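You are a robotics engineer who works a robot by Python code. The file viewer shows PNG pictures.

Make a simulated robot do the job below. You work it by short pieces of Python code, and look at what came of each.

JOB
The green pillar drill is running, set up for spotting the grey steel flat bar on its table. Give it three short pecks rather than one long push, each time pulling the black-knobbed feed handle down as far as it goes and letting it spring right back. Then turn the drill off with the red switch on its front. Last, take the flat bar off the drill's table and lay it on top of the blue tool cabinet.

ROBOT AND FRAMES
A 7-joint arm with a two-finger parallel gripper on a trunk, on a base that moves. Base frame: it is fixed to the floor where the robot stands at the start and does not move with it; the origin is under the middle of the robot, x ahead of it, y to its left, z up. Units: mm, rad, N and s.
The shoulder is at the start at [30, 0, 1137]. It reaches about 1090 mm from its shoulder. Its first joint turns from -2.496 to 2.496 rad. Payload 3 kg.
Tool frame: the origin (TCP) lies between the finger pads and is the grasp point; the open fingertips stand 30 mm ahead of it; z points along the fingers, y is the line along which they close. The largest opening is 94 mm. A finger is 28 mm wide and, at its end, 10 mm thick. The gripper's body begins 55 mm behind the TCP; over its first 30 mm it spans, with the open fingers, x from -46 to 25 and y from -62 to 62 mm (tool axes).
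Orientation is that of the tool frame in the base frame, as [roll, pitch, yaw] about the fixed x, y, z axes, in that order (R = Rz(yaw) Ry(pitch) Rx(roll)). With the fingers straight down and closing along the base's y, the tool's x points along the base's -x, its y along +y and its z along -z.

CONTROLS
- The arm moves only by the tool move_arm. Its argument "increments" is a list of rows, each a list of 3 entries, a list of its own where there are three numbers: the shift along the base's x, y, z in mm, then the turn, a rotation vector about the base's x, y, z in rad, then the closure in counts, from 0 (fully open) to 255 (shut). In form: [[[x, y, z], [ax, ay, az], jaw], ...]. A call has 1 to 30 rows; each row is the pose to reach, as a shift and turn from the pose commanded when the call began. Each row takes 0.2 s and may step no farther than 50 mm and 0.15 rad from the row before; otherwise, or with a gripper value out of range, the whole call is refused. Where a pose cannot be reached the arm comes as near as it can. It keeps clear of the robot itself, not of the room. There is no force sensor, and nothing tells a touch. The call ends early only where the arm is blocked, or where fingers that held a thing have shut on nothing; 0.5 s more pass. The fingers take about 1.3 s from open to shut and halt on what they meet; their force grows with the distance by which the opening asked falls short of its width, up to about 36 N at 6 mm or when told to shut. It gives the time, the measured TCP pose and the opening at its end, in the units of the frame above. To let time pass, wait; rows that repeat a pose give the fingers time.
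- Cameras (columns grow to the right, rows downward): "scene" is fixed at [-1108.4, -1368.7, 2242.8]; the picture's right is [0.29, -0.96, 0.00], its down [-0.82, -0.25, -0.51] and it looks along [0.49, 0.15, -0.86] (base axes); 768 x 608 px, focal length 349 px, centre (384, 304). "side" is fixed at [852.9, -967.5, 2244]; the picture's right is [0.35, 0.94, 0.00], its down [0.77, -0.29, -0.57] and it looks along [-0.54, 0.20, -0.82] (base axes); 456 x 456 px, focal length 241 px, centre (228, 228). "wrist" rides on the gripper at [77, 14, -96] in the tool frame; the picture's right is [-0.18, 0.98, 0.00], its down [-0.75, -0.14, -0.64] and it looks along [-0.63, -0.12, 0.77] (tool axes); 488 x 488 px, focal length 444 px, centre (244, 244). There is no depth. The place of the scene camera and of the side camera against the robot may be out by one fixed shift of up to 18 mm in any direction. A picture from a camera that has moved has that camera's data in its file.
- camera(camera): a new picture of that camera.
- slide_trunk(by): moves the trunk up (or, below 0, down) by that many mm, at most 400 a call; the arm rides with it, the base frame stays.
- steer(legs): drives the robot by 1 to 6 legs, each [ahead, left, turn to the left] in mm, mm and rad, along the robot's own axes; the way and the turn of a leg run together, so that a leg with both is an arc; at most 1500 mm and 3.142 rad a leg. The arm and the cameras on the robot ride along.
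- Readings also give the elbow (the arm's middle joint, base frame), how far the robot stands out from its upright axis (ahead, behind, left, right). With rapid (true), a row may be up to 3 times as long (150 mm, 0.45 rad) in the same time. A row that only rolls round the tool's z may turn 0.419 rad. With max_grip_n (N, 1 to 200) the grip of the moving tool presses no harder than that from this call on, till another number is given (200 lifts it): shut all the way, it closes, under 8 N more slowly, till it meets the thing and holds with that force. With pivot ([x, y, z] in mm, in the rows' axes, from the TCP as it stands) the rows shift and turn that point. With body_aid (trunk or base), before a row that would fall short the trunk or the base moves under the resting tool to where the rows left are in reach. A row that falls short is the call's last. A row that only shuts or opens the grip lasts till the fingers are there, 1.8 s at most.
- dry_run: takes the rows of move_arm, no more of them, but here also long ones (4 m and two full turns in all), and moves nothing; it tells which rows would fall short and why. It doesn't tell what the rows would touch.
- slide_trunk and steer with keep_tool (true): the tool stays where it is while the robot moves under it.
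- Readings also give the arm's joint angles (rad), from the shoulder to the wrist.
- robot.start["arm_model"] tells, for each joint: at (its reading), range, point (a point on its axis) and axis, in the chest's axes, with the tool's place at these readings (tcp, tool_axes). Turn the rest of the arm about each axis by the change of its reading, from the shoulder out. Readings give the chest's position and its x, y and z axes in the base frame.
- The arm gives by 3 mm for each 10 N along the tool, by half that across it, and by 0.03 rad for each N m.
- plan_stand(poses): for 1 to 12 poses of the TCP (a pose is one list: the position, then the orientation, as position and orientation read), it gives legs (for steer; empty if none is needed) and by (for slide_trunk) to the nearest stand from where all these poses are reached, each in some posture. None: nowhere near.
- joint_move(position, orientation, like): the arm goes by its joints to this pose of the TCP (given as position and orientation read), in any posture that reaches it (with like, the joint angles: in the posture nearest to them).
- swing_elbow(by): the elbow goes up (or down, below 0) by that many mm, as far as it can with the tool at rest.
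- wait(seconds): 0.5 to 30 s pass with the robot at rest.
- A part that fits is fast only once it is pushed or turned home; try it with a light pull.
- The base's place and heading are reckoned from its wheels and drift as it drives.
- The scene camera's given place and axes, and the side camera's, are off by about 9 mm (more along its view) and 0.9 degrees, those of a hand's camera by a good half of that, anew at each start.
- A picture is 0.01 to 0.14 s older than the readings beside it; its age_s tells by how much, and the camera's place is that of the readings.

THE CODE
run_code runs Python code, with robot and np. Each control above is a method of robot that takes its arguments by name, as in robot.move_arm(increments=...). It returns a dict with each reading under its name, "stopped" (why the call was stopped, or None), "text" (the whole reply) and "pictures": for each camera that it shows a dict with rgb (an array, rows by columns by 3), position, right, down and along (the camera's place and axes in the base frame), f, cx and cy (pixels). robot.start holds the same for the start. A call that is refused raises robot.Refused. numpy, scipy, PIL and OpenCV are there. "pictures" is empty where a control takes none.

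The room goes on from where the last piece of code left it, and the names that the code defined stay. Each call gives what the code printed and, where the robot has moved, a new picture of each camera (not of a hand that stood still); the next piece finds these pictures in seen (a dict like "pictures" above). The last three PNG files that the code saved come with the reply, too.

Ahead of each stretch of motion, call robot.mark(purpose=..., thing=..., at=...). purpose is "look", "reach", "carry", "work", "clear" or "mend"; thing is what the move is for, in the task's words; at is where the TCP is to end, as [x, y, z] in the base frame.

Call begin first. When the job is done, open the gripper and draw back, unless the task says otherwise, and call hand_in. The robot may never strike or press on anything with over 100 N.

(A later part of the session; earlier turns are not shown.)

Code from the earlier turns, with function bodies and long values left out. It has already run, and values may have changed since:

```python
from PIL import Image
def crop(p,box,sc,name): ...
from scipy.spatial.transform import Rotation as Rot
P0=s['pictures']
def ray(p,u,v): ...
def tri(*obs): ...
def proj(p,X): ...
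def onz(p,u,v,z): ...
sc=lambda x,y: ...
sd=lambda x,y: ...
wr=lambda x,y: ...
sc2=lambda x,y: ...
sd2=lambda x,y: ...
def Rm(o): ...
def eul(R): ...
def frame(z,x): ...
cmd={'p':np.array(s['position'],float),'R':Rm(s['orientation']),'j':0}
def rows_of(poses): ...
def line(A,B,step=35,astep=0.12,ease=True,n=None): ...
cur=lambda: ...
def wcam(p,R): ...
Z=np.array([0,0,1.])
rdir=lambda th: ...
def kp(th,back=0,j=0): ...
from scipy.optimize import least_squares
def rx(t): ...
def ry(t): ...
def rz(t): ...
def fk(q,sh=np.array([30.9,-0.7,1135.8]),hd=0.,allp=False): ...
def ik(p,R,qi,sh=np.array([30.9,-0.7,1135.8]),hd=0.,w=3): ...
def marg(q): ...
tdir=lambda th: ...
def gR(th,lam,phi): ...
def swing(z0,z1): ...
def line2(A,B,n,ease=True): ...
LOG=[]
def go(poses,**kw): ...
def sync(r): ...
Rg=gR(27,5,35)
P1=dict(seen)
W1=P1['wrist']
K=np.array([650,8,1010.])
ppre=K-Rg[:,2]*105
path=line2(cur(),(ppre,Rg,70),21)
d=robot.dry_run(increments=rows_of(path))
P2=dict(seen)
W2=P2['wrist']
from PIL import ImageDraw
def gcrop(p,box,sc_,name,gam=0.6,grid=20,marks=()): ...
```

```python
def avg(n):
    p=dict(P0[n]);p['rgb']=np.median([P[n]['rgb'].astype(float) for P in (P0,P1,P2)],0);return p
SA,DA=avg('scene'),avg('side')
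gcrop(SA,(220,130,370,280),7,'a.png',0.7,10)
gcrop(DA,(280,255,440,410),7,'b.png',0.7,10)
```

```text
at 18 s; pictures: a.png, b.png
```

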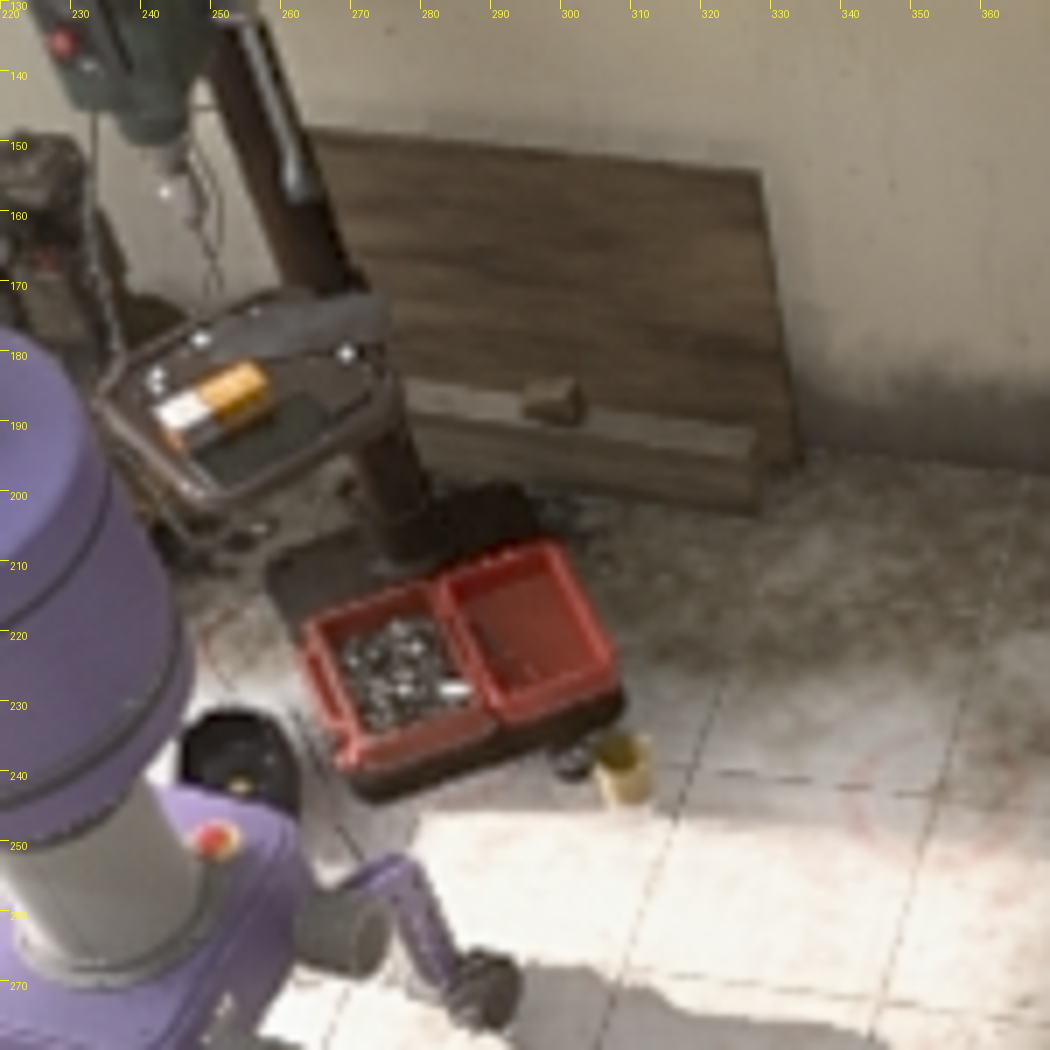

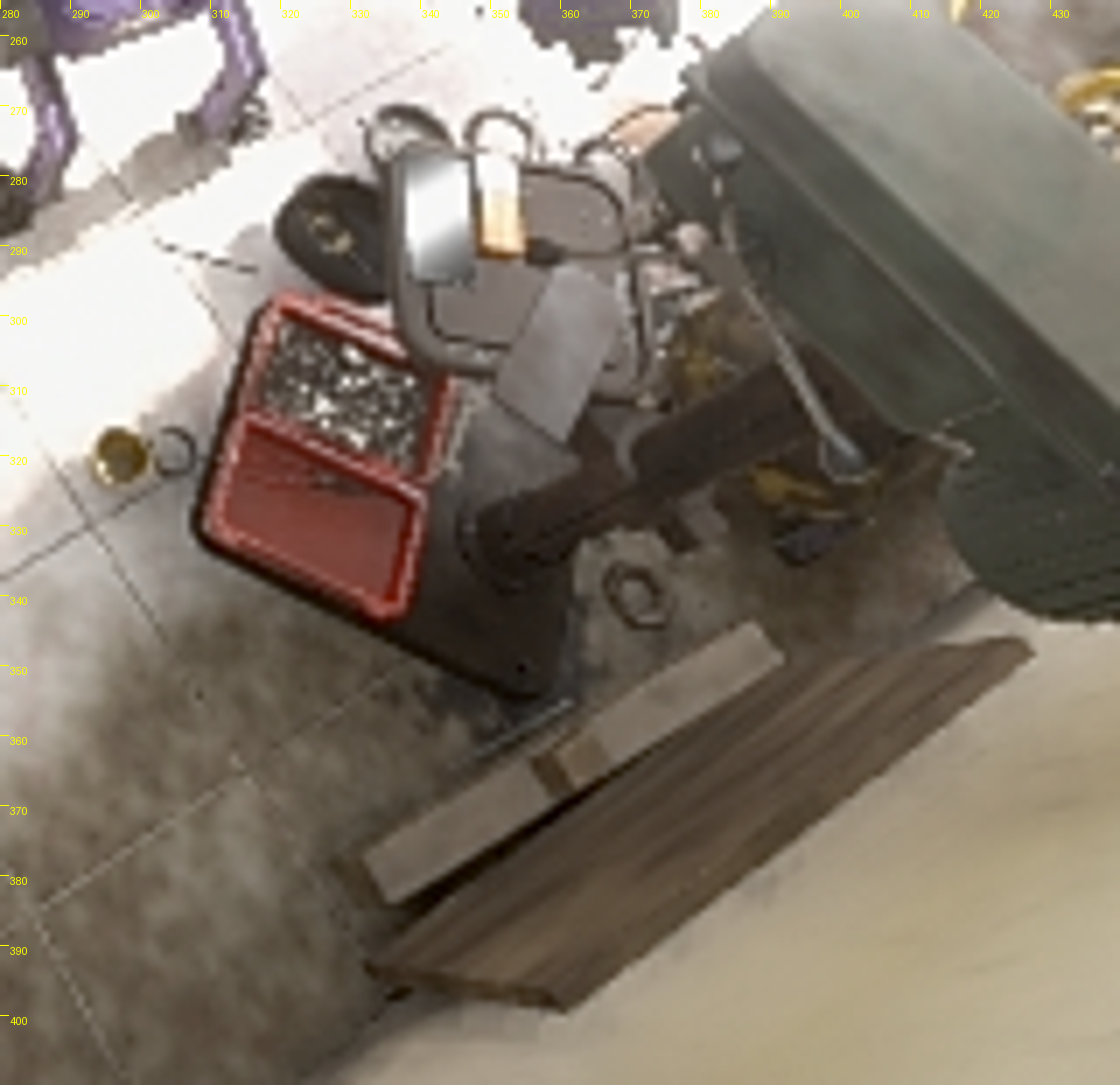

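```python
VIEWS={'S':P0['scene'],'D':P0['side'],'W0':P0['wrist'],'W1':W1,'W2':W2}
s7=lambda x,y:(220+x/7,130+y/7);d7=lambda x,y:(280+x/7,255+y/7);w2=lambda x,y:(188+x/4,y/4)
OBS={
'T1':{'W0':(248.75,80.75),'W1':(78.5,146.75),'D':d7(247,775)},
'T2':{'S':s7(691,767),'D':d7(92,525)},
'plank':{'W0':(275.25,237.5),'W1':(186.5,276.5),'S':s7(761,170),'D':d7(567,1012)},
'b1':{'W0':(268.25,129.75),'W1':(123.25,181),'D':d7(359,856),'S':s7(751,456)},
'b2':{'W0':(271.25,146),'W1':(133.75,193),'D':d7(391,906),'S':s7(757,430)},
'b3':{'W0':(435.5,91.25),'W1':(250,71),'D':d7(751,619)},
'b4':{'W0':(443.5,107.75),'W1':(265,80.75),'D':d7(786,660)},
'blk':{'W0':(355,133.75),'W1':(203,142.5),'D':d7(577,790)},
'r1':{'W0':(325.25,97.25),'W1':(158,124.25),'D':d7(478,754)},
'r2':{'W0':(387.5,83.75),'W1':(207,84.25),'D':d7(573,702)},
'c1':{'W0':(377.25,34.25),'W1':(164.75,44.5),'W2':(478.75,40),'D':d7(494,394),'S':s7(387,336)},
'c2':{'W0':(399.25,72),'W1':(206,69.25),'D':d7(563,443),'S':s7(386,295)},
'c3':{'W2':(346,85.75),'D':d7(560,262)},
'red1':{'W0':(329.25,46.5),'W1':(135.25,77),'D':d7(396,615),'S':s7(551,545)},
'red2':{'W1':(39,52.5),'D':d7(208,528),'S':s7(615,675)},
'red3':{'W2':w2(1035,632),'D':d7(275,300),'S':s7(352,762)},
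'ring':{'W2':w2(392,556),'D':d7(500,140)},
'pk1':{'W2':w2(722,420),'D':d7(525,251),'S':s7(248,361)},
'pk2':{'W2':w2(531,610),'S':s7(155,409),'D':d7(515,154)},
'down':{'W0':(417.3,27),'W1':(190.5,20.5),'W2':(415,103),'S':s7(300,188)},
'neck':{'W0':(431.75,43),'W1':(211.25,28.75),'W2':(402.5,88.75)},
'up':{'W1':(373,93.3),'W2':(245.5,68.75),'D':d7(722,152),'S':sc2(492,228)[1:]},
'back':{'W1':(354,201),'D':d7(848,462),'S':sc2(703,255)[1:]},
'cab1':{'S':(370+207/4,320+124/4),'D':(10+680/7,120+508/7)},
'cab2':{'S':(370+693/4,320+198/4),'D':(10+182/7,120+680/7)},
'cab3':{'S':(370+106/4,320+975/4),'D':(10+565/7,120+146/7)},
'cab4':{'S':(370+751/4,320+1110/4),'D':(10+146/7,120+260/7)},
}
ZFIX={'T1':0,'T2':0}
def corr(p,c):
    B=np.stack([p['right'],p['down'],p['along']],1);B2=B@Rot.from_rotvec(c[3:6]).as_matrix()
    q=dict(p);q.update(position=np.array(p['position'])+B@c[:3],right=B2[:,0],down=B2[:,1],along=B2[:,2],f=p['f']*(1+c[6]));return q
def BA(verbose=True):
    global CAL,PT
    names=list(OBS);X0=np.array([tri(*[(VIEWS[v],*uv) for v,uv in OBS[n].items()])[0] for n in names])
    sig=np.array([[7,7,12,.01,.01,.01,.003]]*2+[[3,3,4,.006,.006,.006,.003]])
    def f(x,det=False):
        c=x[:21].reshape(3,7)*sig;X=x[21:].reshape(-1,3);V={k:corr(v,c['SDW'.index(k[0])]) for k,v in VIEWS.items()};res=[x[:21]];dd={}
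        for n,Xi in zip(names,X):
            for v,uv in OBS[n].items():
                e=proj(V[v],Xi)-uv;res.append(e/(0.9 if v[0]=='W' else 0.45));dd.setdefault(n,{})[v]=e.round(1).tolist()
            if n in ZFIX:res.append([(Xi[2]-ZFIX[n])/2])
        return dd if det else np.concatenate(res)
    r=least_squares(f,np.r_[np.zeros(21),X0.ravel()],loss='soft_l1',x_scale=np.r_[np.ones(21),np.ones(X0.size)*5])
    CAL=dict(zip('SDW',r.x[:21].reshape(3,7)*sig));PT=dict(zip(names,r.x[21:].reshape(-1,3)))
    sd_=np.sqrt(np.diag(np.linalg.inv(r.jac.T@r.jac)))[21:].reshape(-1,3);dd=f(r.x,True)
    for k in CAL:print(k,CAL[k].round(4))
    if verbose:
        for n,e in zip(names,sd_):print(n,PT[n].round(1),e.round(1),dd[n])
np.set_printoptions(suppress=True,linewidth=160)
BA()
U,Dn,Bk=PT['up'],PT['down'],PT['back'];Cc=(U+Dn+Bk)/3;n=np.cross(Bk-U,Dn-U);n/=np.linalg.norm(n)
print(Cc,n,[np.linalg.norm(x-Cc) for x in (U,Dn,Bk)])
```

```text
S [ 1.2119 -2.9     7.5944  0.0001 -0.0088  0.0107  0.0012]
D [ 4.1345  9.9144  9.9162 -0.0037  0.0029  0.001   0.0015]
W [ 3.1946 -5.1587  8.6401  0.001   0.0081 -0.0041  0.0027]
T1 [ 919.  -227.    -0.6] [2.7 2.5 2.1] {'W0': [-0.4, 0.5], 'W1': [-0.1, 0.0], 'D': [0.5, -0.5]}
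T2 [ 617.8 -264.4   -0.4] [3.8 4.2 2. ] {'S': [0.1, -0.2], 'D': [-0.1, -0.2]}
plank [1164.7 -206.4  414.6] [3.8 1.9 5.3] {'W0': [-0.4, -0.2], 'W1': [0.2, 0.1], 'S': [-0.5, 0.0], 'D': [-0.1, 0.1]}
b1 [1028.1 -191.1   98.8] [3.7 2.4 7.8] {'W0': [-0.6, -0.1], 'W1': [-0.2, 0.3], 'D': [0.5, 0.1], 'S': [-0.9, 0.3]}
b2 [1076.2 -188.9  100.8] [3.8 2.4 7.4] {'W0': [-0.5, -1.0], 'W1': [0.8, 0.5], 'D': [0.1, -0.0], 'S': [-0.0, 0.1]}
b3 [955.7 231.9 194.6] [ 4.1  4.5 10.5] {'W0': [-0.2, 0.5], 'W1': [0.8, -0.6], 'D': [-10.0, 0.1]}
b4 [1008.6  261.4  181.2] [ 4.4  4.6 10.2] {'W0': [-0.0, 0.1], 'W1': [1.0, -0.1], 'D': [-8.1, 0.1]}
blk [1053.8   40.4  153.6] [4.1 3.  9.1] {'W0': [-0.8, -0.5], 'W1': [0.4, 0.0], 'D': [0.3, -0.0]}
r1 [984.  -18.8  48.6] [ 3.9  2.8 10.5] {'W0': [-0.0, 0.0], 'W1': [1.0, 0.1], 'D': [-3.6, -0.1]}
r2 [991.8 162.6   9.6] [ 4.2  3.9 11.8] {'W0': [-0.1, -0.1], 'W1': [0.0, -0.0], 'D': [0.1, -0.0]}
c1 [702.2  18.1 497.8] [1.4 1.7 6.2] {'W0': [0.2, -0.5], 'W1': [0.5, 0.4], 'W2': [0.0, -0.1], 'D': [-0.5, -0.5], 'S': [0.5, 0.0]}
c2 [772.6  57.2 492.8] [3.  2.7 8.2] {'W0': [-0.1, -0.4], 'W1': [-0.2, -0.3], 'D': [0.3, 0.4], 'S': [0.1, -0.6]}
c3 [608.7 196.7 457. ] [ 2.7 10.9 24. ] {'W2': [0.0, -0.3], 'D': [-0.2, -0.3]}
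red1 [840.2  -3.8  76.9] [2.9 2.5 8.3] {'W0': [0.2, -0.1], 'W1': [-0.4, 0.5], 'D': [0.3, -0.1], 'S': [-0.1, 0.2]}
red2 [ 680.3 -149.4   55.3] [2.6 2.7 7.8] {'W1': [-0.5, 0.2], 'D': [0.5, 0.1], 'S': [-0.2, 0.1]}
red3 [468.1  76.7  64.6] [2.1 2.8 7.7] {'W2': [-0.3, 0.1], 'D': [0.2, -0.1], 'S': [1.4, 0.0]}
ring [359.6 575.9 -70.7] [14.  33.2 56.7] {'W2': [-0.2, 0.3], 'D': [0.0, 0.3]}
pk1 [597.3 125.3 526.4] [1.3 2.8 5.9] {'W2': [0.4, -0.1], 'D': [-0.0, -0.2], 'S': [-0.5, -0.0]}
pk2 [509.1 181.8 524.7] [1.7 3.  5.7] {'W2': [-0.2, 0.3], 'S': [0.0, 0.0], 'D': [0.1, 0.6]}
down [633.9   9.9 724.3] [0.9 2.  5.9] {'W0': [0.1, 0.2], 'W1': [0.8, -0.1], 'W2': [0.3, 0.5], 'S': [0.3, 0.5]}
neck [645.8  18.6 748.5] [1.  2.2 6.2] {'W0': [-0.6, -0.1], 'W1': [0.7, -0.1], 'W2': [0.0, 0.0]}
up [659.1  15.9 999.4] [1.2 2.9 3.6] {'W1': [-0.3, -0.1], 'W2': [-0.2, -0.0], 'D': [0.1, 0.1], 'S': [0.4, -0.4]}
back [879.1  47.8 847.9] [3.1 2.4 3.9] {'W1': [-0.2, -0.0], 'D': [-0.0, 0.1], 'S': [-0.3, -0.1]}
cab1 [ -548.8 -1342.7   967.5] [6.3 6.  7.1] {'S': [0.0, 0.0], 'D': [0.1, -0.0]}
cab2 [ -493.2 -1802.2   961.6] [7.4 7.6 7.8] {'S': [-0.1, 0.0], 'D': [-0.1, 0.0]}
cab3 [-1224.7 -1424.9   959.4] [8.7 7.6 9.4] {'S': [-0.0, -0.0], 'D': [-0.1, 0.1]}
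cab4 [-1170.3 -1882.    960.1] [ 9.4  9.3 10.1] {'S': [0.0, -0.0], 'D': [0.1, -0.0]}
[724.04317866  24.57400663 857.19537321] [-0.14877075  0.98883992 -0.00792953] [np.float64(156.54026442457095), np.float64(161.22656877606383), np.float64(157.07518095748813)]
at 18 s; pictures: none, as the robot has not moved
```

```python
for n in ('b3','b4','r1'): OBS[n].pop('D',None)
ZFIX['ring']=5
def tips(r,op): 
    R=Rm(r['orientation']);return [np.array(r['position'])+R@np.array([x,y*op/2,30]) for y in(-1,1) for x in (14,-14)]
for W,r_,op in ((W1,LOG[0],94),(W2,LOG[1],68.1)):
    print(proj(W,tips(r_,op)).round(1).tolist(),proj(corr(W,CAL['W']),tips(r_,op)).round(1).tolist())
gcrop(W1,(0,90,488,300),3,'a.png',0.7,20,proj(W1,tips(LOG[0],94)))
gcrop(W2,(0,90,488,400),3,'b.png',1.0,20,proj(W2,tips(LOG[1],68.1)))
```

```text
[[98.8, 165.2], [128.9, 232.1], [396.5, 114.2], [393.8, 192.0]] [[74.7, 176.5], [108.7, 246.4], [392.5, 124.7], [389.4, 206.1]]
[[134.3, 158.1], [160.6, 225.5], [347.1, 121.3], [350.2, 196.5]] [[112.8, 169.1], [142.5, 239.5], [339.9, 131.7], [343.3, 210.4]]
at 18 s; pictures: a.png, b.png
```

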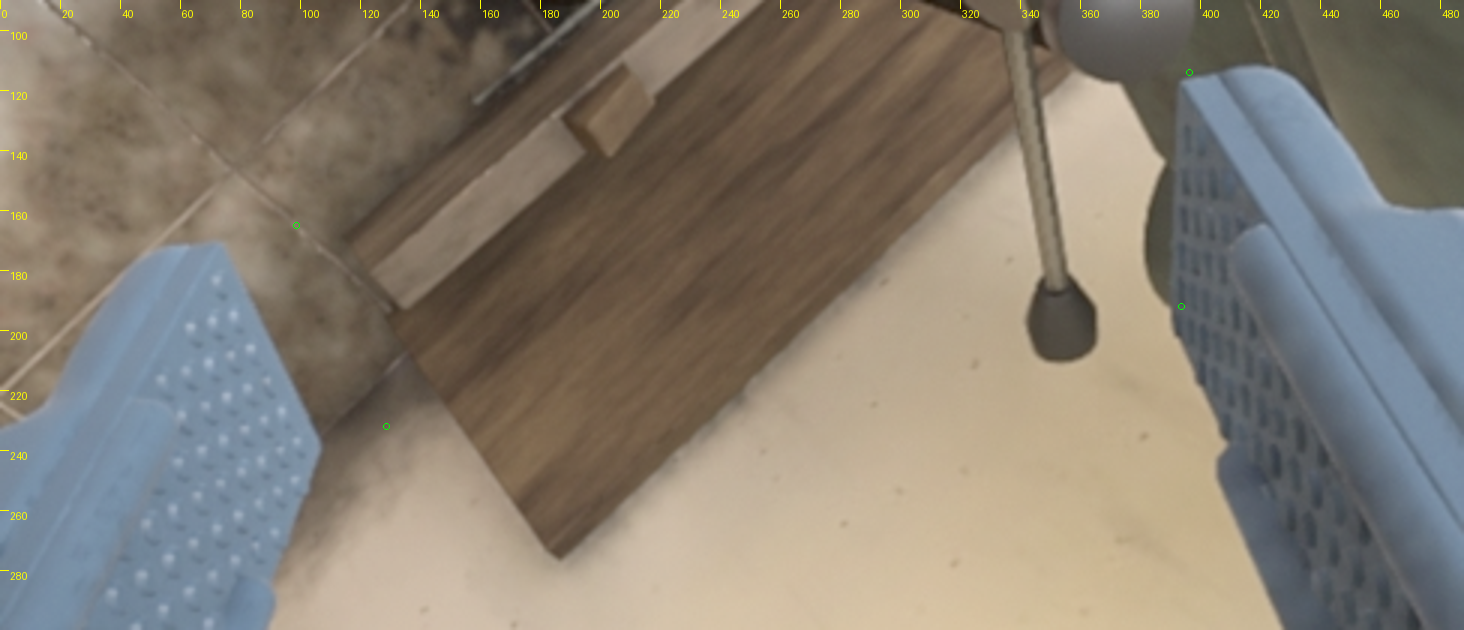

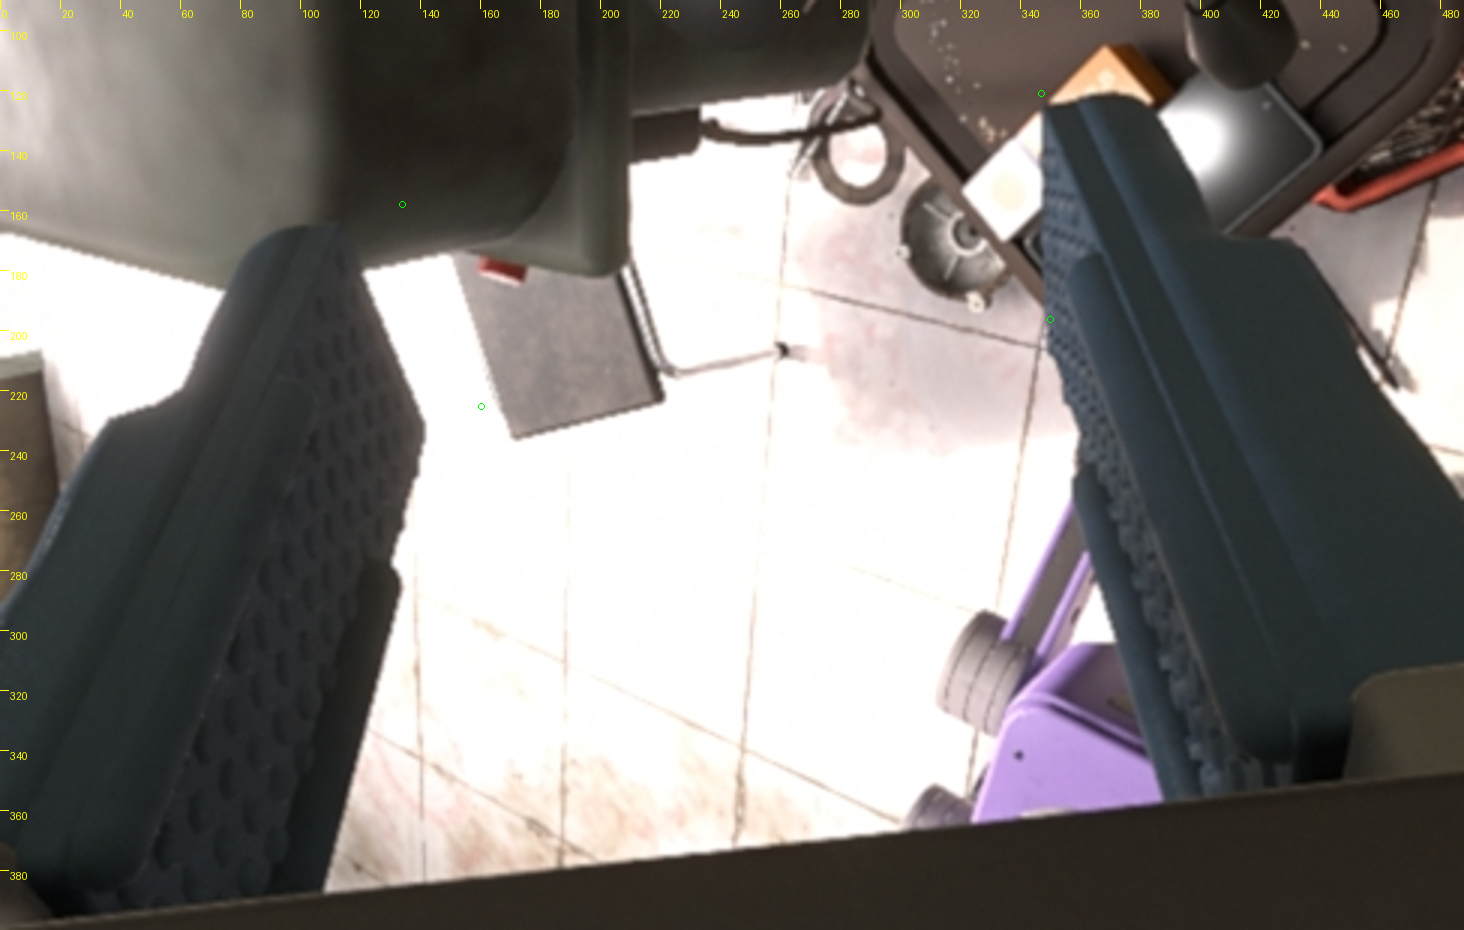

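```python
KNOWN=[('W1',X,uv) for X,uv in zip(tips(LOG[0],94),[(74,170.3),(107.3,238.5),(393.3,117),(390.3,197)])]+[('W2',X,uv) for X,uv in zip(tips(LOG[1],68.1),[(112.5,163),(141.5,231.5),(347.3,125),(348.5,203)])]
def BA(verbose=True,show=None):
    global CAL,PT,V
    names=list(OBS);X0=np.array([tri(*[(VIEWS[v],*uv) for v,uv in OBS[n].items()])[0] for n in names])
    sig=np.array([[7,7,12,.01,.01,.01,.003]]*2+[[3,3,6,.006,.006,.006,.003]])
    def f(x,det=False):
        c=x[:21].reshape(3,7)*sig;X=x[21:].reshape(-1,3);V={k:corr(v,c['SDW'.index(k[0])]) for k,v in VIEWS.items()};res=[x[:21]];dd={}
        for n,Xi in zip(names,X):
            for v,uv in OBS[n].items():
                e=proj(V[v],Xi)-uv;res.append(e/(0.9 if v[0]=='W' else 0.45));dd.setdefault(n,{})[v]=e.round(1).tolist()
            if n in ZFIX:res.append([(Xi[2]-ZFIX[n])/2])
        for v,Xi,uv in KNOWN:
            e=proj(V[v],Xi)-uv;res.append(e/(3 if v[0]=='W' else .5));dd.setdefault('known',[]).append(e.round(1).tolist())
        return dd if det else np.concatenate(res)
    r=least_squares(f,np.r_[np.zeros(21),X0.ravel()],loss='soft_l1',x_scale=np.r_[np.ones(21),np.ones(X0.size)*5])
    CAL=dict(zip('SDW',r.x[:21].reshape(3,7)*sig));PT=dict(zip(names,r.x[21:].reshape(-1,3)));V={k:corr(v,CAL[k[0]]) for k,v in VIEWS.items()}
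    sd_=np.sqrt(np.diag(np.linalg.inv(r.jac.T@r.jac)))[21:].reshape(-1,3);dd=f(r.x,True)
    for k in CAL:print(k,CAL[k].round(4))
    print(dd['known'])
    for n,e in zip(names,sd_):
        if show is None or n in show:print(n,PT[n].round(1),e.round(1),dd[n])
BA()
U,Dn,Bk=PT['up'],PT['down'],PT['back'];Cc=(U+Dn+Bk)/3;n=np.cross(Bk-U,Dn-U);n/=np.linalg.norm(n)
print(Cc,n,[np.linalg.norm(x-Cc) for x in (U,Dn,Bk)])
# hub face centre in W1
o,d=ray(V['W1'],150+708/4,335/4);M=np.stack([d,-n],1);t=np.linalg.lstsq(M,Cc-o,rcond=None)[0];print('hub',o+d*t[0],Cc+n*t[1],t)
# lip of the cover: line seen in W1 and W2
def plane(p,A,B):
    o,d1=ray(p,*A);_,d2=ray(p,*B);m=np.cross(d1,d2);return m/np.linalg.norm(m),o
def onplane(p,uv,pl):
    o,d=ray(p,*uv);m,o2=pl;return o+d*((o2-o)@m)/(d@m)
pl=plane(V['W1'],(150+925/4,10/4),(150+1100/4,440/4))
for uv in [(207,40),(207,150),(192,40),(192,140)]:
    X=onplane(V['W2'],uv,pl);print('lip',X.round(),((X-U)@n).round())
print('top edge',[(onz(V['W2'],*uv,1020),((onz(V['W2'],*uv,1020)-U)@n).round()) for uv in [(100,20),(106,150)]])
```

```text
S [ 1.378  -3.3645 10.6962  0.0004 -0.0105  0.0141  0.0015]
D [-1.627   7.9172 14.622  -0.0041  0.0066  0.0003  0.0006]
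W [ 3.0944 -2.8532  9.5017  0.0029  0.0082 -0.0041  0.002 ]
[[0.1, -1.0], [1.0, 1.9], [0.4, -0.4], [0.2, 2.4], [-0.1, -1.2], [0.8, 2.0], [-6.5, -1.2], [-4.4, 0.9]]
T1 [ 918.8 -226.7   -0.5] [2.5 2.3 2.1] {'W0': [-0.4, 0.5], 'W1': [-0.0, -0.1], 'D': [0.2, -0.4]}
T2 [ 618.3 -261.4   -0.1] [3.6 4.  2. ] {'S': [0.0, -0.1], 'D': [0.0, -0.1]}
plank [1163.2 -206.3  417.1] [3.5 1.8 5. ] {'W0': [-0.3, -0.1], 'W1': [0.3, 0.1], 'S': [-0.6, 0.1], 'D': [-0.1, 0.1]}
b1 [1026.8 -190.8  102. ] [3.4 2.3 7.5] {'W0': [-0.5, -0.0], 'W1': [-0.1, 0.3], 'D': [0.3, 0.1], 'S': [-0.8, 0.3]}
b2 [1075.  -188.4  104.1] [3.6 2.3 7. ] {'W0': [-0.3, -0.8], 'W1': [1.1, 0.6], 'D': [-0.0, -0.1], 'S': [-0.0, 0.1]}
b3 [892.  180.4 335.5] [ 77.7  62.7 174.3] {'W0': [-0.2, 0.5], 'W1': [-0.0, -0.5]}
b4 [919.8 192.  360.1] [ 90.8  70.9 185.2] {'W0': [-0.0, 0.0], 'W1': [-0.0, -0.0]}
blk [1053.    40.6  155.9] [3.9 2.8 8.8] {'W0': [-0.7, -0.4], 'W1': [0.7, 0.0], 'D': [0.1, -0.0]}
r1 [938.2 -31.3 155.7] [ 53.7  14.1 129.6] {'W0': [0.0, -0.1], 'W1': [0.0, 0.1]}
r2 [991.2 163.   11.2] [ 4.1  3.7 11.5] {'W0': [0.0, 0.1], 'W1': [0.3, -0.0], 'D': [-0.2, 0.0]}
c1 [701.1  16.6 503.4] [1.2 1.5 5.4] {'W0': [0.1, -0.6], 'W1': [0.6, 0.2], 'W2': [0.1, -0.3], 'D': [-0.6, -0.5], 'S': [0.5, -0.1]}
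c2 [771.6  55.8 497.3] [2.9 2.5 7.7] {'W0': [-0.2, -0.4], 'W1': [-0.0, -0.3], 'D': [0.2, 0.4], 'S': [0.1, -0.6]}
c3 [609.2 190.8 470.1] [ 2.7 10.9 24.1] {'W2': [0.0, -0.4], 'D': [-0.2, -0.4]}
red1 [838.8  -4.1  81.9] [2.8 2.3 8.1] {'W0': [0.3, 0.1], 'W1': [-0.2, 0.5], 'D': [0.1, -0.2], 'S': [-0.0, 0.2]}
red2 [ 679.5 -149.3   60.4] [2.4 2.4 7.2] {'W1': [-0.3, 0.1], 'D': [0.3, 0.1], 'S': [-0.1, 0.1]}
red3 [468.9  75.8  70.4] [2.  2.8 7.1] {'W2': [-0.4, 0.1], 'D': [0.1, -0.0], 'S': [1.6, -0.0]}
ring [378.4 533.2   4.9] [3.6 3.4 2. ] {'W2': [0.0, 0.7], 'D': [0.4, 0.4]}
pk1 [597.  123.2 531.8] [1.3 2.6 5.2] {'W2': [0.3, -0.2], 'D': [-0.1, -0.1], 'S': [-0.5, -0.0]}
pk2 [509.5 179.6 529.9] [1.6 2.9 5.1] {'W2': [-0.4, 0.3], 'S': [0.1, 0.0], 'D': [-0.0, 0.6]}
down [633.2   7.8 730.7] [0.7 1.2 3.5] {'W0': [-0.0, 0.2], 'W1': [1.1, -0.3], 'W2': [0.5, 0.3], 'S': [0.2, 0.2]}
neck [644.8  16.1 755.5] [0.7 1.3 3.7] {'W0': [-0.7, -0.1], 'W1': [1.1, -0.3], 'W2': [0.1, 0.1]}
up [ 657.7   12.4 1003.9] [0.4 1.  1.3] {'W1': [-0.0, -0.2], 'W2': [-0.0, -0.0], 'D': [-0.0, 0.1], 'S': [0.4, -0.4]}
back [877.4  45.8 851.1] [2.9 1.9 3.3] {'W1': [-0.0, 0.1], 'D': [-0.1, 0.1], 'S': [-0.4, -0.0]}
cab1 [ -548.3 -1339.5   966.5] [6.2 5.8 6.9] {'S': [0.1, 0.0], 'D': [0.1, -0.0]}
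cab2 [ -493.7 -1798.2   959.1] [7.3 7.4 7.6] {'S': [-0.1, 0.0], 'D': [-0.1, 0.0]}
cab3 [-1223.5 -1420.3   956.5] [8.7 7.3 9. ] {'S': [-0.0, -0.0], 'D': [-0.0, 0.0]}
cab4 [-1170.1 -1877.5   955.5] [9.3 9.1 9.7] {'S': [0.0, -0.0], 'D': [0.0, -0.0]}
[722.75694912  21.98635753 861.88483789] [-0.15212029  0.98835776 -0.00289079] [np.float64(156.5007140243273), np.float64(159.52295757472712), np.float64(156.85629691414147)]
hub [717.23877239  59.84906957 861.98130257] [716.93666661  59.80196617 861.77423334] [466.20453356  38.26105302]
lip [664.  64. 971.] 50.0
lip [605.  54. 972.] 49.0
lip [ 665.   34. 1016.] 20.0
lip [ 624.   25. 1020.] 18.0
top edge [(array([ 665.2,   92.5, 1020. ]), np.float64(78.0)), (array([ 601.2,   85.8, 1020. ]), np.float64(81.0))]
at 18 s; pictures: none, as the robot has not moved
```

```python
ya=np.radians(8.5);a=np.array([np.cos(ya),np.sin(ya),0]);h=np.array([-np.sin(ya),np.cos(ya),0])
TH0=25.2;RAD=157.0;C=U-RAD*rdir(TH0);print(C)
OFF=np.array([-1.5,2.8,1.0])
def gp(th,j,back=0):
    R=gR(th+1.8,5,35);return (C+RAD*rdir(th)-(13+back)*R[:,2]-OFF,R,j)
path=line2(cur(),gp(TH0,114),6)
d=robot.dry_run(increments=rows_of(path+[gp(t,114) for t in np.arange(30,126,5)]));print(d['text'])
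r=go(path)
w=corr(r['pictures']['wrist'],CAL['W']) if 'wrist' in r['pictures'] else None
print(r['pictures'].keys())
if w: print(proj(w,U))
```

```text
[723.79755999  22.26692485 861.83362516]
every row is in reach
t 22.1 stopped None pos [654.1, 3.8, 1013.3] err [-2.2  2.2  0.5] [0.001 0.002 0.   ] open 51.1 q [0.295, 0.272, -0.009, 0.305, 0.791, 0.394, 2.243]
dict_keys([])
at 22 s; pictures: scene, wrist, side
```

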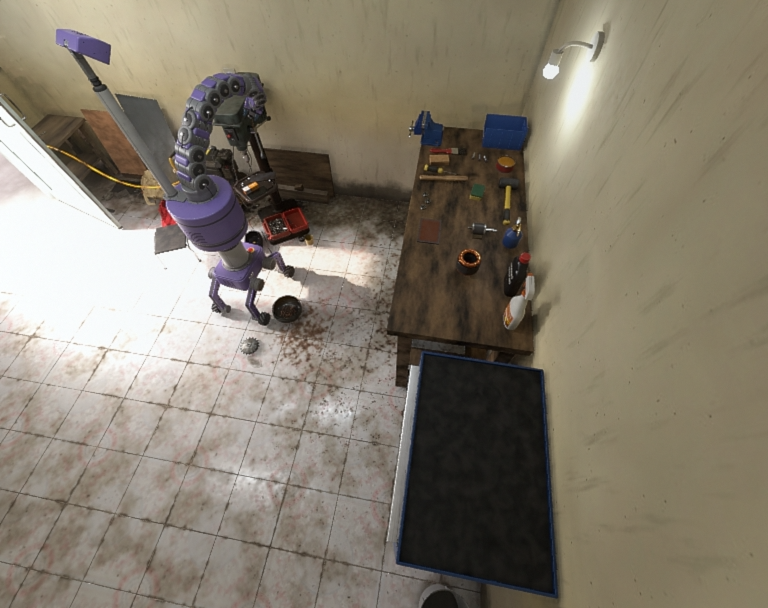

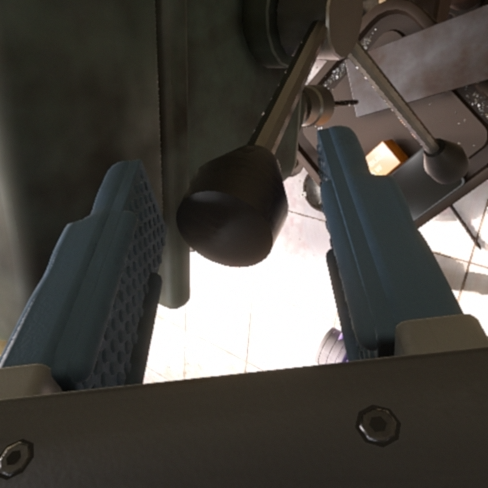

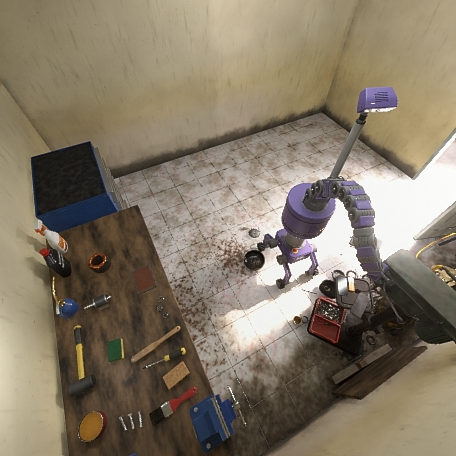

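```python
P3=dict(seen);W3=P3['wrist'];VIEWS['W3']=W3;w=corr(W3,CAL['W'])
print(proj(w,U),proj(w,PT['down']),proj(w,PT['neck']))
gcrop(w,(160,0,488,290),4,'a.png',0.55,20,[proj(w,PT[k]) for k in('up','down','neck','pk1','c3')])
```

```text
[228.1507779  221.16705454] [446.10797835 167.06789912] [432.26077194 153.20526267]
at 22 s; pictures: a.png
```

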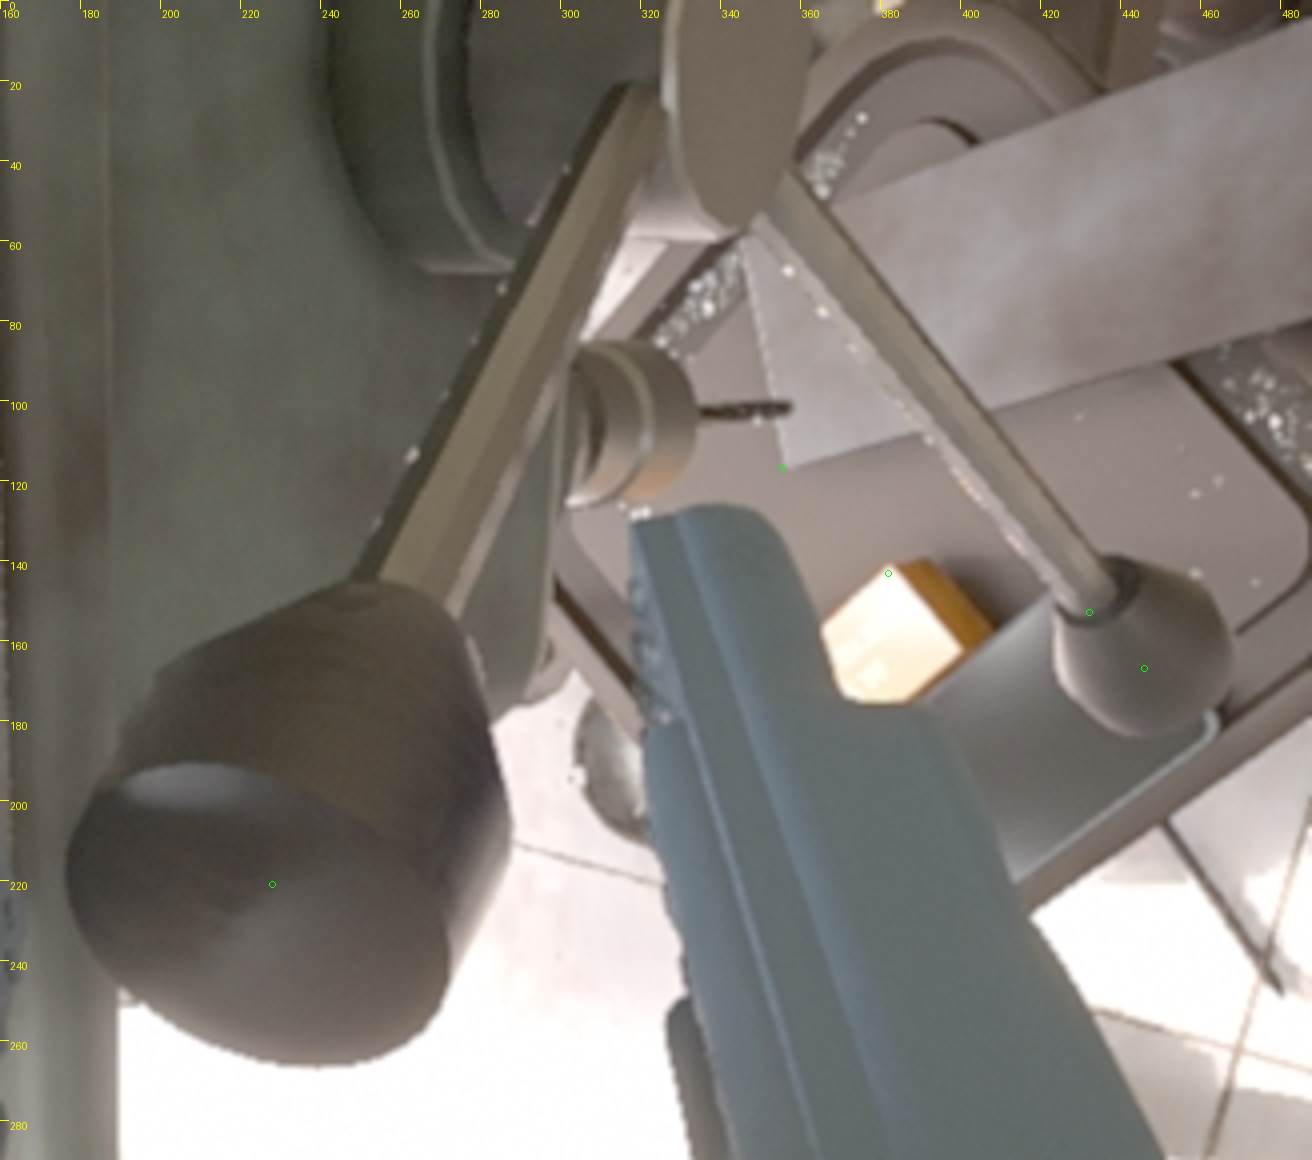

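```python
w3=lambda x,y:(160+x/4,y/4)
for n in ('b3','b4','r1'): OBS.pop(n)
OBS['up']['W3']=(231,214);OBS['down']['W3']=w3(1143,650);OBS['neck']['W3']=w3(1093,592);OBS['pk1']['W3']=w3(890,561);OBS['c3']['W3']=w3(789,470)
OBS['c4']={'W2':(334.75,33.75),'W3':w3(741,237)}
OBS['bit']={'W2':w2(630,271),'W3':w3(791,408),'S':s7(217,262)}
BA(show=['up','down','back','neck','c1','c2','c3','c4','bit','pk1'])
U,Dn,Bk=PT['up'],PT['down'],PT['back'];Cc=(U+Dn+Bk)/3;n=np.cross(Bk-U,Dn-U);n/=np.linalg.norm(n)
print(Cc,n,[np.linalg.norm(x-Cc) for x in (U,Dn,Bk)])
print('knob in tool',Rm(r['orientation']).T@(U-r['position']))
```

```text
S [ 0.5316 -2.743   8.157  -0.0008 -0.0094  0.0133  0.0015]
D [-1.9465  9.56   11.4546 -0.003   0.0064  0.0015  0.0006]
W [ 2.8434 -2.6427  8.8343  0.0045  0.0082 -0.0045  0.0018]
[[1.9, -0.6], [2.4, 2.0], [0.4, 0.4], [0.2, 2.8], [1.5, -0.7], [2.0, 2.1], [-6.2, -0.4], [-4.1, 1.2]]
c1 [702.3  18.4 495.8] [1.2 1.5 5.6] {'W0': [0.0, -0.3], 'W1': [0.7, 0.5], 'W2': [-0.1, -0.0], 'D': [-0.7, -0.4], 'S': [0.5, 0.1]}
c2 [772.6  57.8 490.7] [2.9 2.6 7.8] {'W0': [-0.2, -0.4], 'W1': [-0.0, -0.3], 'D': [0.1, 0.4], 'S': [0.1, -0.5]}
c3 [611.1 187.4 475.6] [ 2.2  6.7 15.3] {'W2': [0.9, -0.2], 'D': [-0.1, -0.5], 'W3': [-0.6, -0.1]}
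pk1 [598.9 126.6 523.8] [1.5 2.3 5.3] {'W2': [0.5, -1.5], 'D': [-0.1, 0.1], 'S': [-0.5, 0.0], 'W3': [-0.2, 1.0]}
down [634.3  10.4 722.7] [0.8 1.1 3.6] {'W0': [0.0, 0.1], 'W1': [1.3, -0.4], 'W2': [0.6, -1.0], 'S': [0.2, 0.5], 'W3': [-0.1, 1.4]}
neck [646.7  19.  746. ] [0.7 1.1 3.1] {'W0': [-1.1, -0.3], 'W1': [0.8, -0.2], 'W2': [0.9, -2.0], 'W3': [-0.7, 0.8]}
up [ 658.5   14.2 1001.2] [0.5 0.8 1. ] {'W1': [-0.4, -0.9], 'W2': [1.2, -1.5], 'D': [-0.1, 0.0], 'S': [0.3, -0.7], 'W3': [-0.6, 0.4]}
back [879.7  47.5 847.5] [2.9 1.9 3.4] {'W1': [-0.3, -0.1], 'D': [-0.0, 0.2], 'S': [-0.4, -0.3]}
c4 [680.8 232.2 465. ] [ 1.4 15.1 32.6] {'W2': [0.9, -0.2], 'W3': [-0.7, 0.1]}
bit [646.3 141.1 605.1] [1.8 2.8 5.7] {'W2': [0.0, -2.3], 'W3': [-0.4, 1.3], 'S': [1.3, 0.2]}
[724.15006305  24.03044376 857.12300152] [-0.14932784  0.98878759 -0.00053993] [np.float64(158.63206356935822), np.float64(162.27918452946696), np.float64(157.5559660809807)]
knob in tool [ 0.92214712 -0.16120456 16.52229829]
at 22 s; pictures: none, as the robot has not moved
```

```python
TH0=24.9;RAD=157.8;C=U-RAD*rdir(TH0);OFF=np.array([-2.2,2.2,0.5]);print(C)
def gp(th,j,back=0):
    R=gR(th+2.1,5,35);return (C+RAD*rdir(th)-(14.5+back)*R[:,2]-OFF,R,j)
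def lag(r,th):
    e=np.array(r['position'])-cmd['p']-OFF;return np.array([e@tdir(th),e@rdir(th),e@h]).round(1)
robot.mark(purpose='work',thing='black-knobbed feed handle',at=gp(TH0+60,255)[0].round().tolist())
r=go([gp(TH0,114),gp(TH0,255)]+[gp(TH0+x,255) for x in (3,7,11,15)]);th=TH0+15;print(lag(r,th))
```

```text
[724.18554404  24.01129468 858.05469238]
t 24.9 stopped None pos [620.2, -0.1, 990.3] err [-0.2  2.3  2.2] [-0.009 -0.01   0.001] open 31.4 q [0.215, 0.23, 0.161, 0.422, 0.881, 0.274, 1.691]
[-2.6  0.  -0.2]
at 25 s; pictures: scene, wrist, side
```

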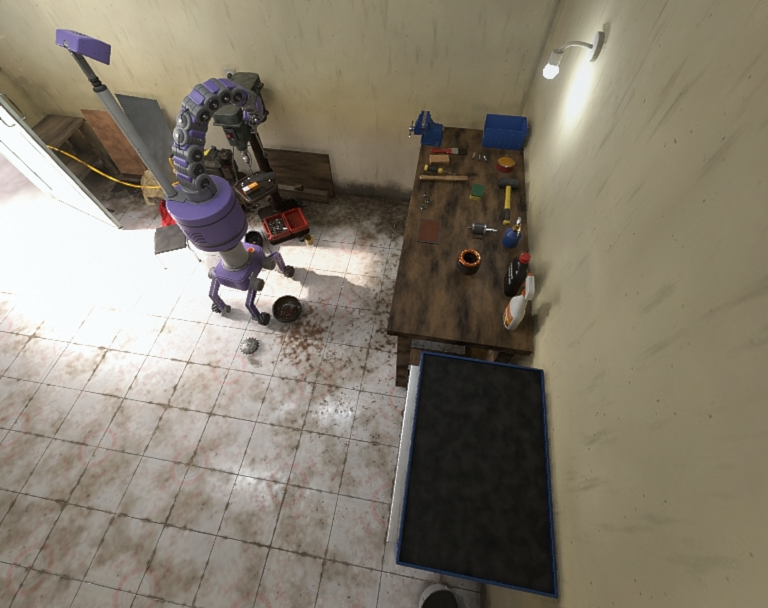

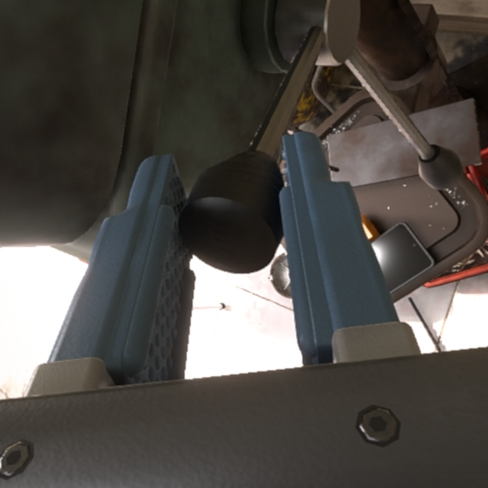

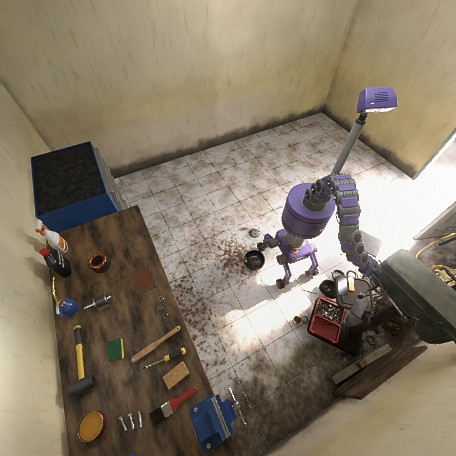

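```python
P4=dict(seen);last=-2.6;PICS=[]
for i in range(6):
    r=go([gp(th+3.5,255),gp(th+7,255)]);th+=7;l=lag(r,th);print(th,l)
    if r['stopped'] or l[0]<last-2.2 or abs(l[1])>4 or abs(r['opening']-31.4)>1.5: break
    last=l[0]
```

```text
t 27.8 stopped None pos [604.9, -2.7, 975.5] err [-0.6  2.   1.6] [-0.014 -0.007  0.003] open 31.4 q [0.178, 0.223, 0.29, 0.457, 0.853, 0.223, 1.44]
46.9 [-1.8 -0.4 -0.5]
t 28.7 stopped None pos [591.8, -5.2, 959.7] err [-0.6  1.4  1.7] [-0.014 -0.007 -0.001] open 31.4 q [0.162, 0.223, 0.431, 0.482, 0.792, 0.185, 1.197]
53.9 [-1.8 -0.5 -1. ]
t 30.0 stopped None pos [580.2, -6.1, 942.2] err [-1.1  2.2  1.6] [-0.008 -0.01  -0.001] open 31.4 q [0.176, 0.239, 0.545, 0.501, 0.784, 0.171, 0.922]
60.9 [-1.5 -0.4 -0.2]
t 31.0 stopped None pos [571.3, -8.6, 924.1] err [-1.1  1.   2.2] [-0.008 -0.008  0.002] open 31.4 q [0.182, 0.264, 0.635, 0.506, 0.763, 0.178, 0.688]
67.9 [-1.9 -0.3 -1.3]
t 32.1 stopped None pos [566.1, -9.0, 904.3] err [0.3 1.6 2. ] [-0.008 -0.007 -0.001] open 31.4 q [0.204, 0.302, 0.646, 0.51, 0.883, 0.222, 0.4]
74.9 [-2. -2. -1.]
t 33.0 stopped None pos [561.2, -9.5, 883.4] err [-0.4  1.7  1.3] [-0.008 -0.011 -0.005] open 31.4 q [0.192, 0.346, 0.646, 0.497, 0.96, 0.284, 0.195]
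81.9 [-1.1 -1.6 -0.7]
at 33 s; pictures: scene, wrist, side
```

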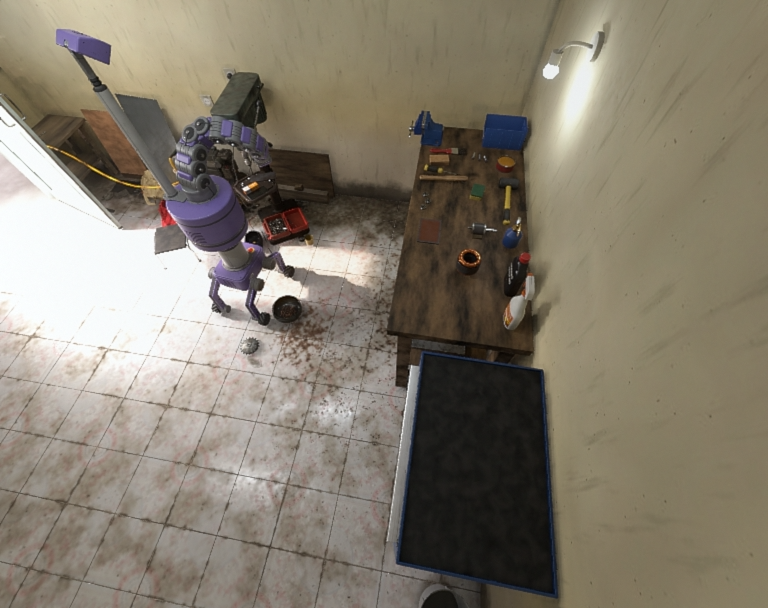

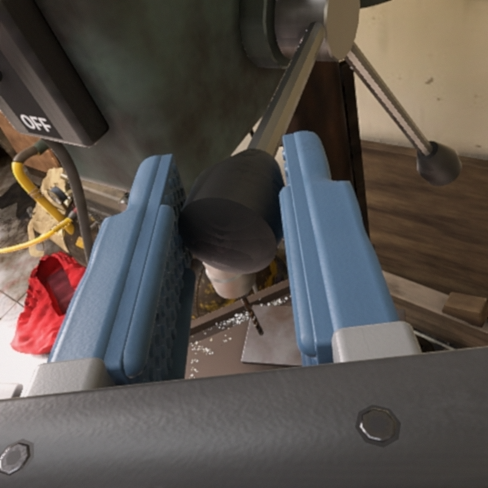

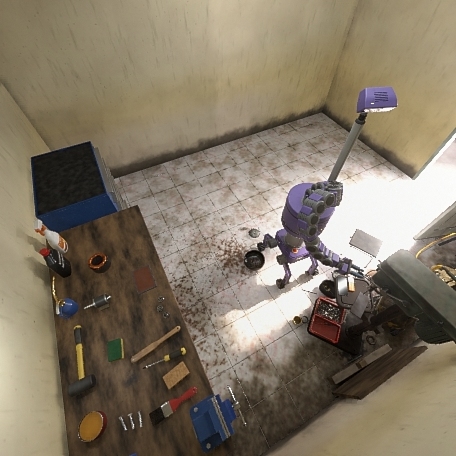

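```python
P5=dict(seen);W5=P5['wrist'];w=corr(W5,CAL['W'])
b=PT['bit'];print([(dz,proj(w,b-Z*dz).round(1).tolist()) for dz in (0,10,20,30,40,50)])
gcrop(w,(170,240,330,390),6,'a.png',0.8,10,[proj(w,b-Z*dz) for dz in (0,10,20,30,40,50)]+[proj(w,PT['c3']),proj(w,PT['c4'])])
gcrop(corr(P4['wrist'],CAL['W']),(288,60,488,300),5,'b.png',0.8,10)
print(r['text'])
def armpts(r):
    c=np.array(r['chest position']);hd=r['robot x, y, heading'][2]-0.003
    return fk(np.array(r['joint angles']),c+rz(hd)@np.array([27.5,.6,-84]),hd,True)[2]
print(armpts(r).round())
d=robot.dry_run(increments=rows_of([gp(t,255) for t in np.arange(85,160,5)]));print(d['text'])
```

```text
[(0, [258.3, 308.4]), (10, [260.7, 313.7]), (20, [263.1, 318.8]), (30, [265.4, 323.7]), (40, [267.6, 328.5]), (50, [269.8, 333.1])]
time_s: 33.0
position: [561.2, -9.5, 883.4]
orientation: [-2.583, -1.388, 0.195]
opening: 31.4
joint angles: [0.192, 0.346, 0.646, 0.497, 0.96, 0.284, 0.195]
elbow: [276.9, -255.3, 1097.8]
joints allow a turn about the tool's z of: [2.967, -3.142]
trunk travel left (down, up): [-37.0, 353.0]
robot x, y, heading: [0.7, -1.1, 0.003]
stands out: [602.0, 299.0, 250.0, 323.0]
chest position: [2.9, -0.6, 1029.6]
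chest axes: [[1.0, 0.0, -0.002], [0.0, 1.0, 0.0014], [0.002, -0.0014, 1.0]]
[[  30.    0.  946.]
 [  30.    0. 1031.]
 [  53.   -4. 1095.]
 [  96.  -13. 1147.]
 [ 153.  -24. 1182.]
 [ 192.  -73. 1210.]
 [ 195. -141. 1219.]
 [ 214. -203. 1200.]
 [ 245. -245. 1156.]
 [ 279. -257. 1098.]
 [ 308. -236. 1040.]
 [ 335. -217.  989.]
 [ 374. -185.  944.]
 [ 420. -143.  915.]
 [ 463. -103.  905.]
 [ 559.  -11.  884.]]
would fall short: row 10, 11, 12, 13, 14, 15 (row 10: joint 2, 6 at its end (1 is at the shoulder); short by 8.0 mm and 0.052 rad; no clear posture reaches the last pose from here; with body_aid the robot looks for a place from which the rows are in reach)
at 35 s; pictures: scene, wrist, side, a.png, b.png
```

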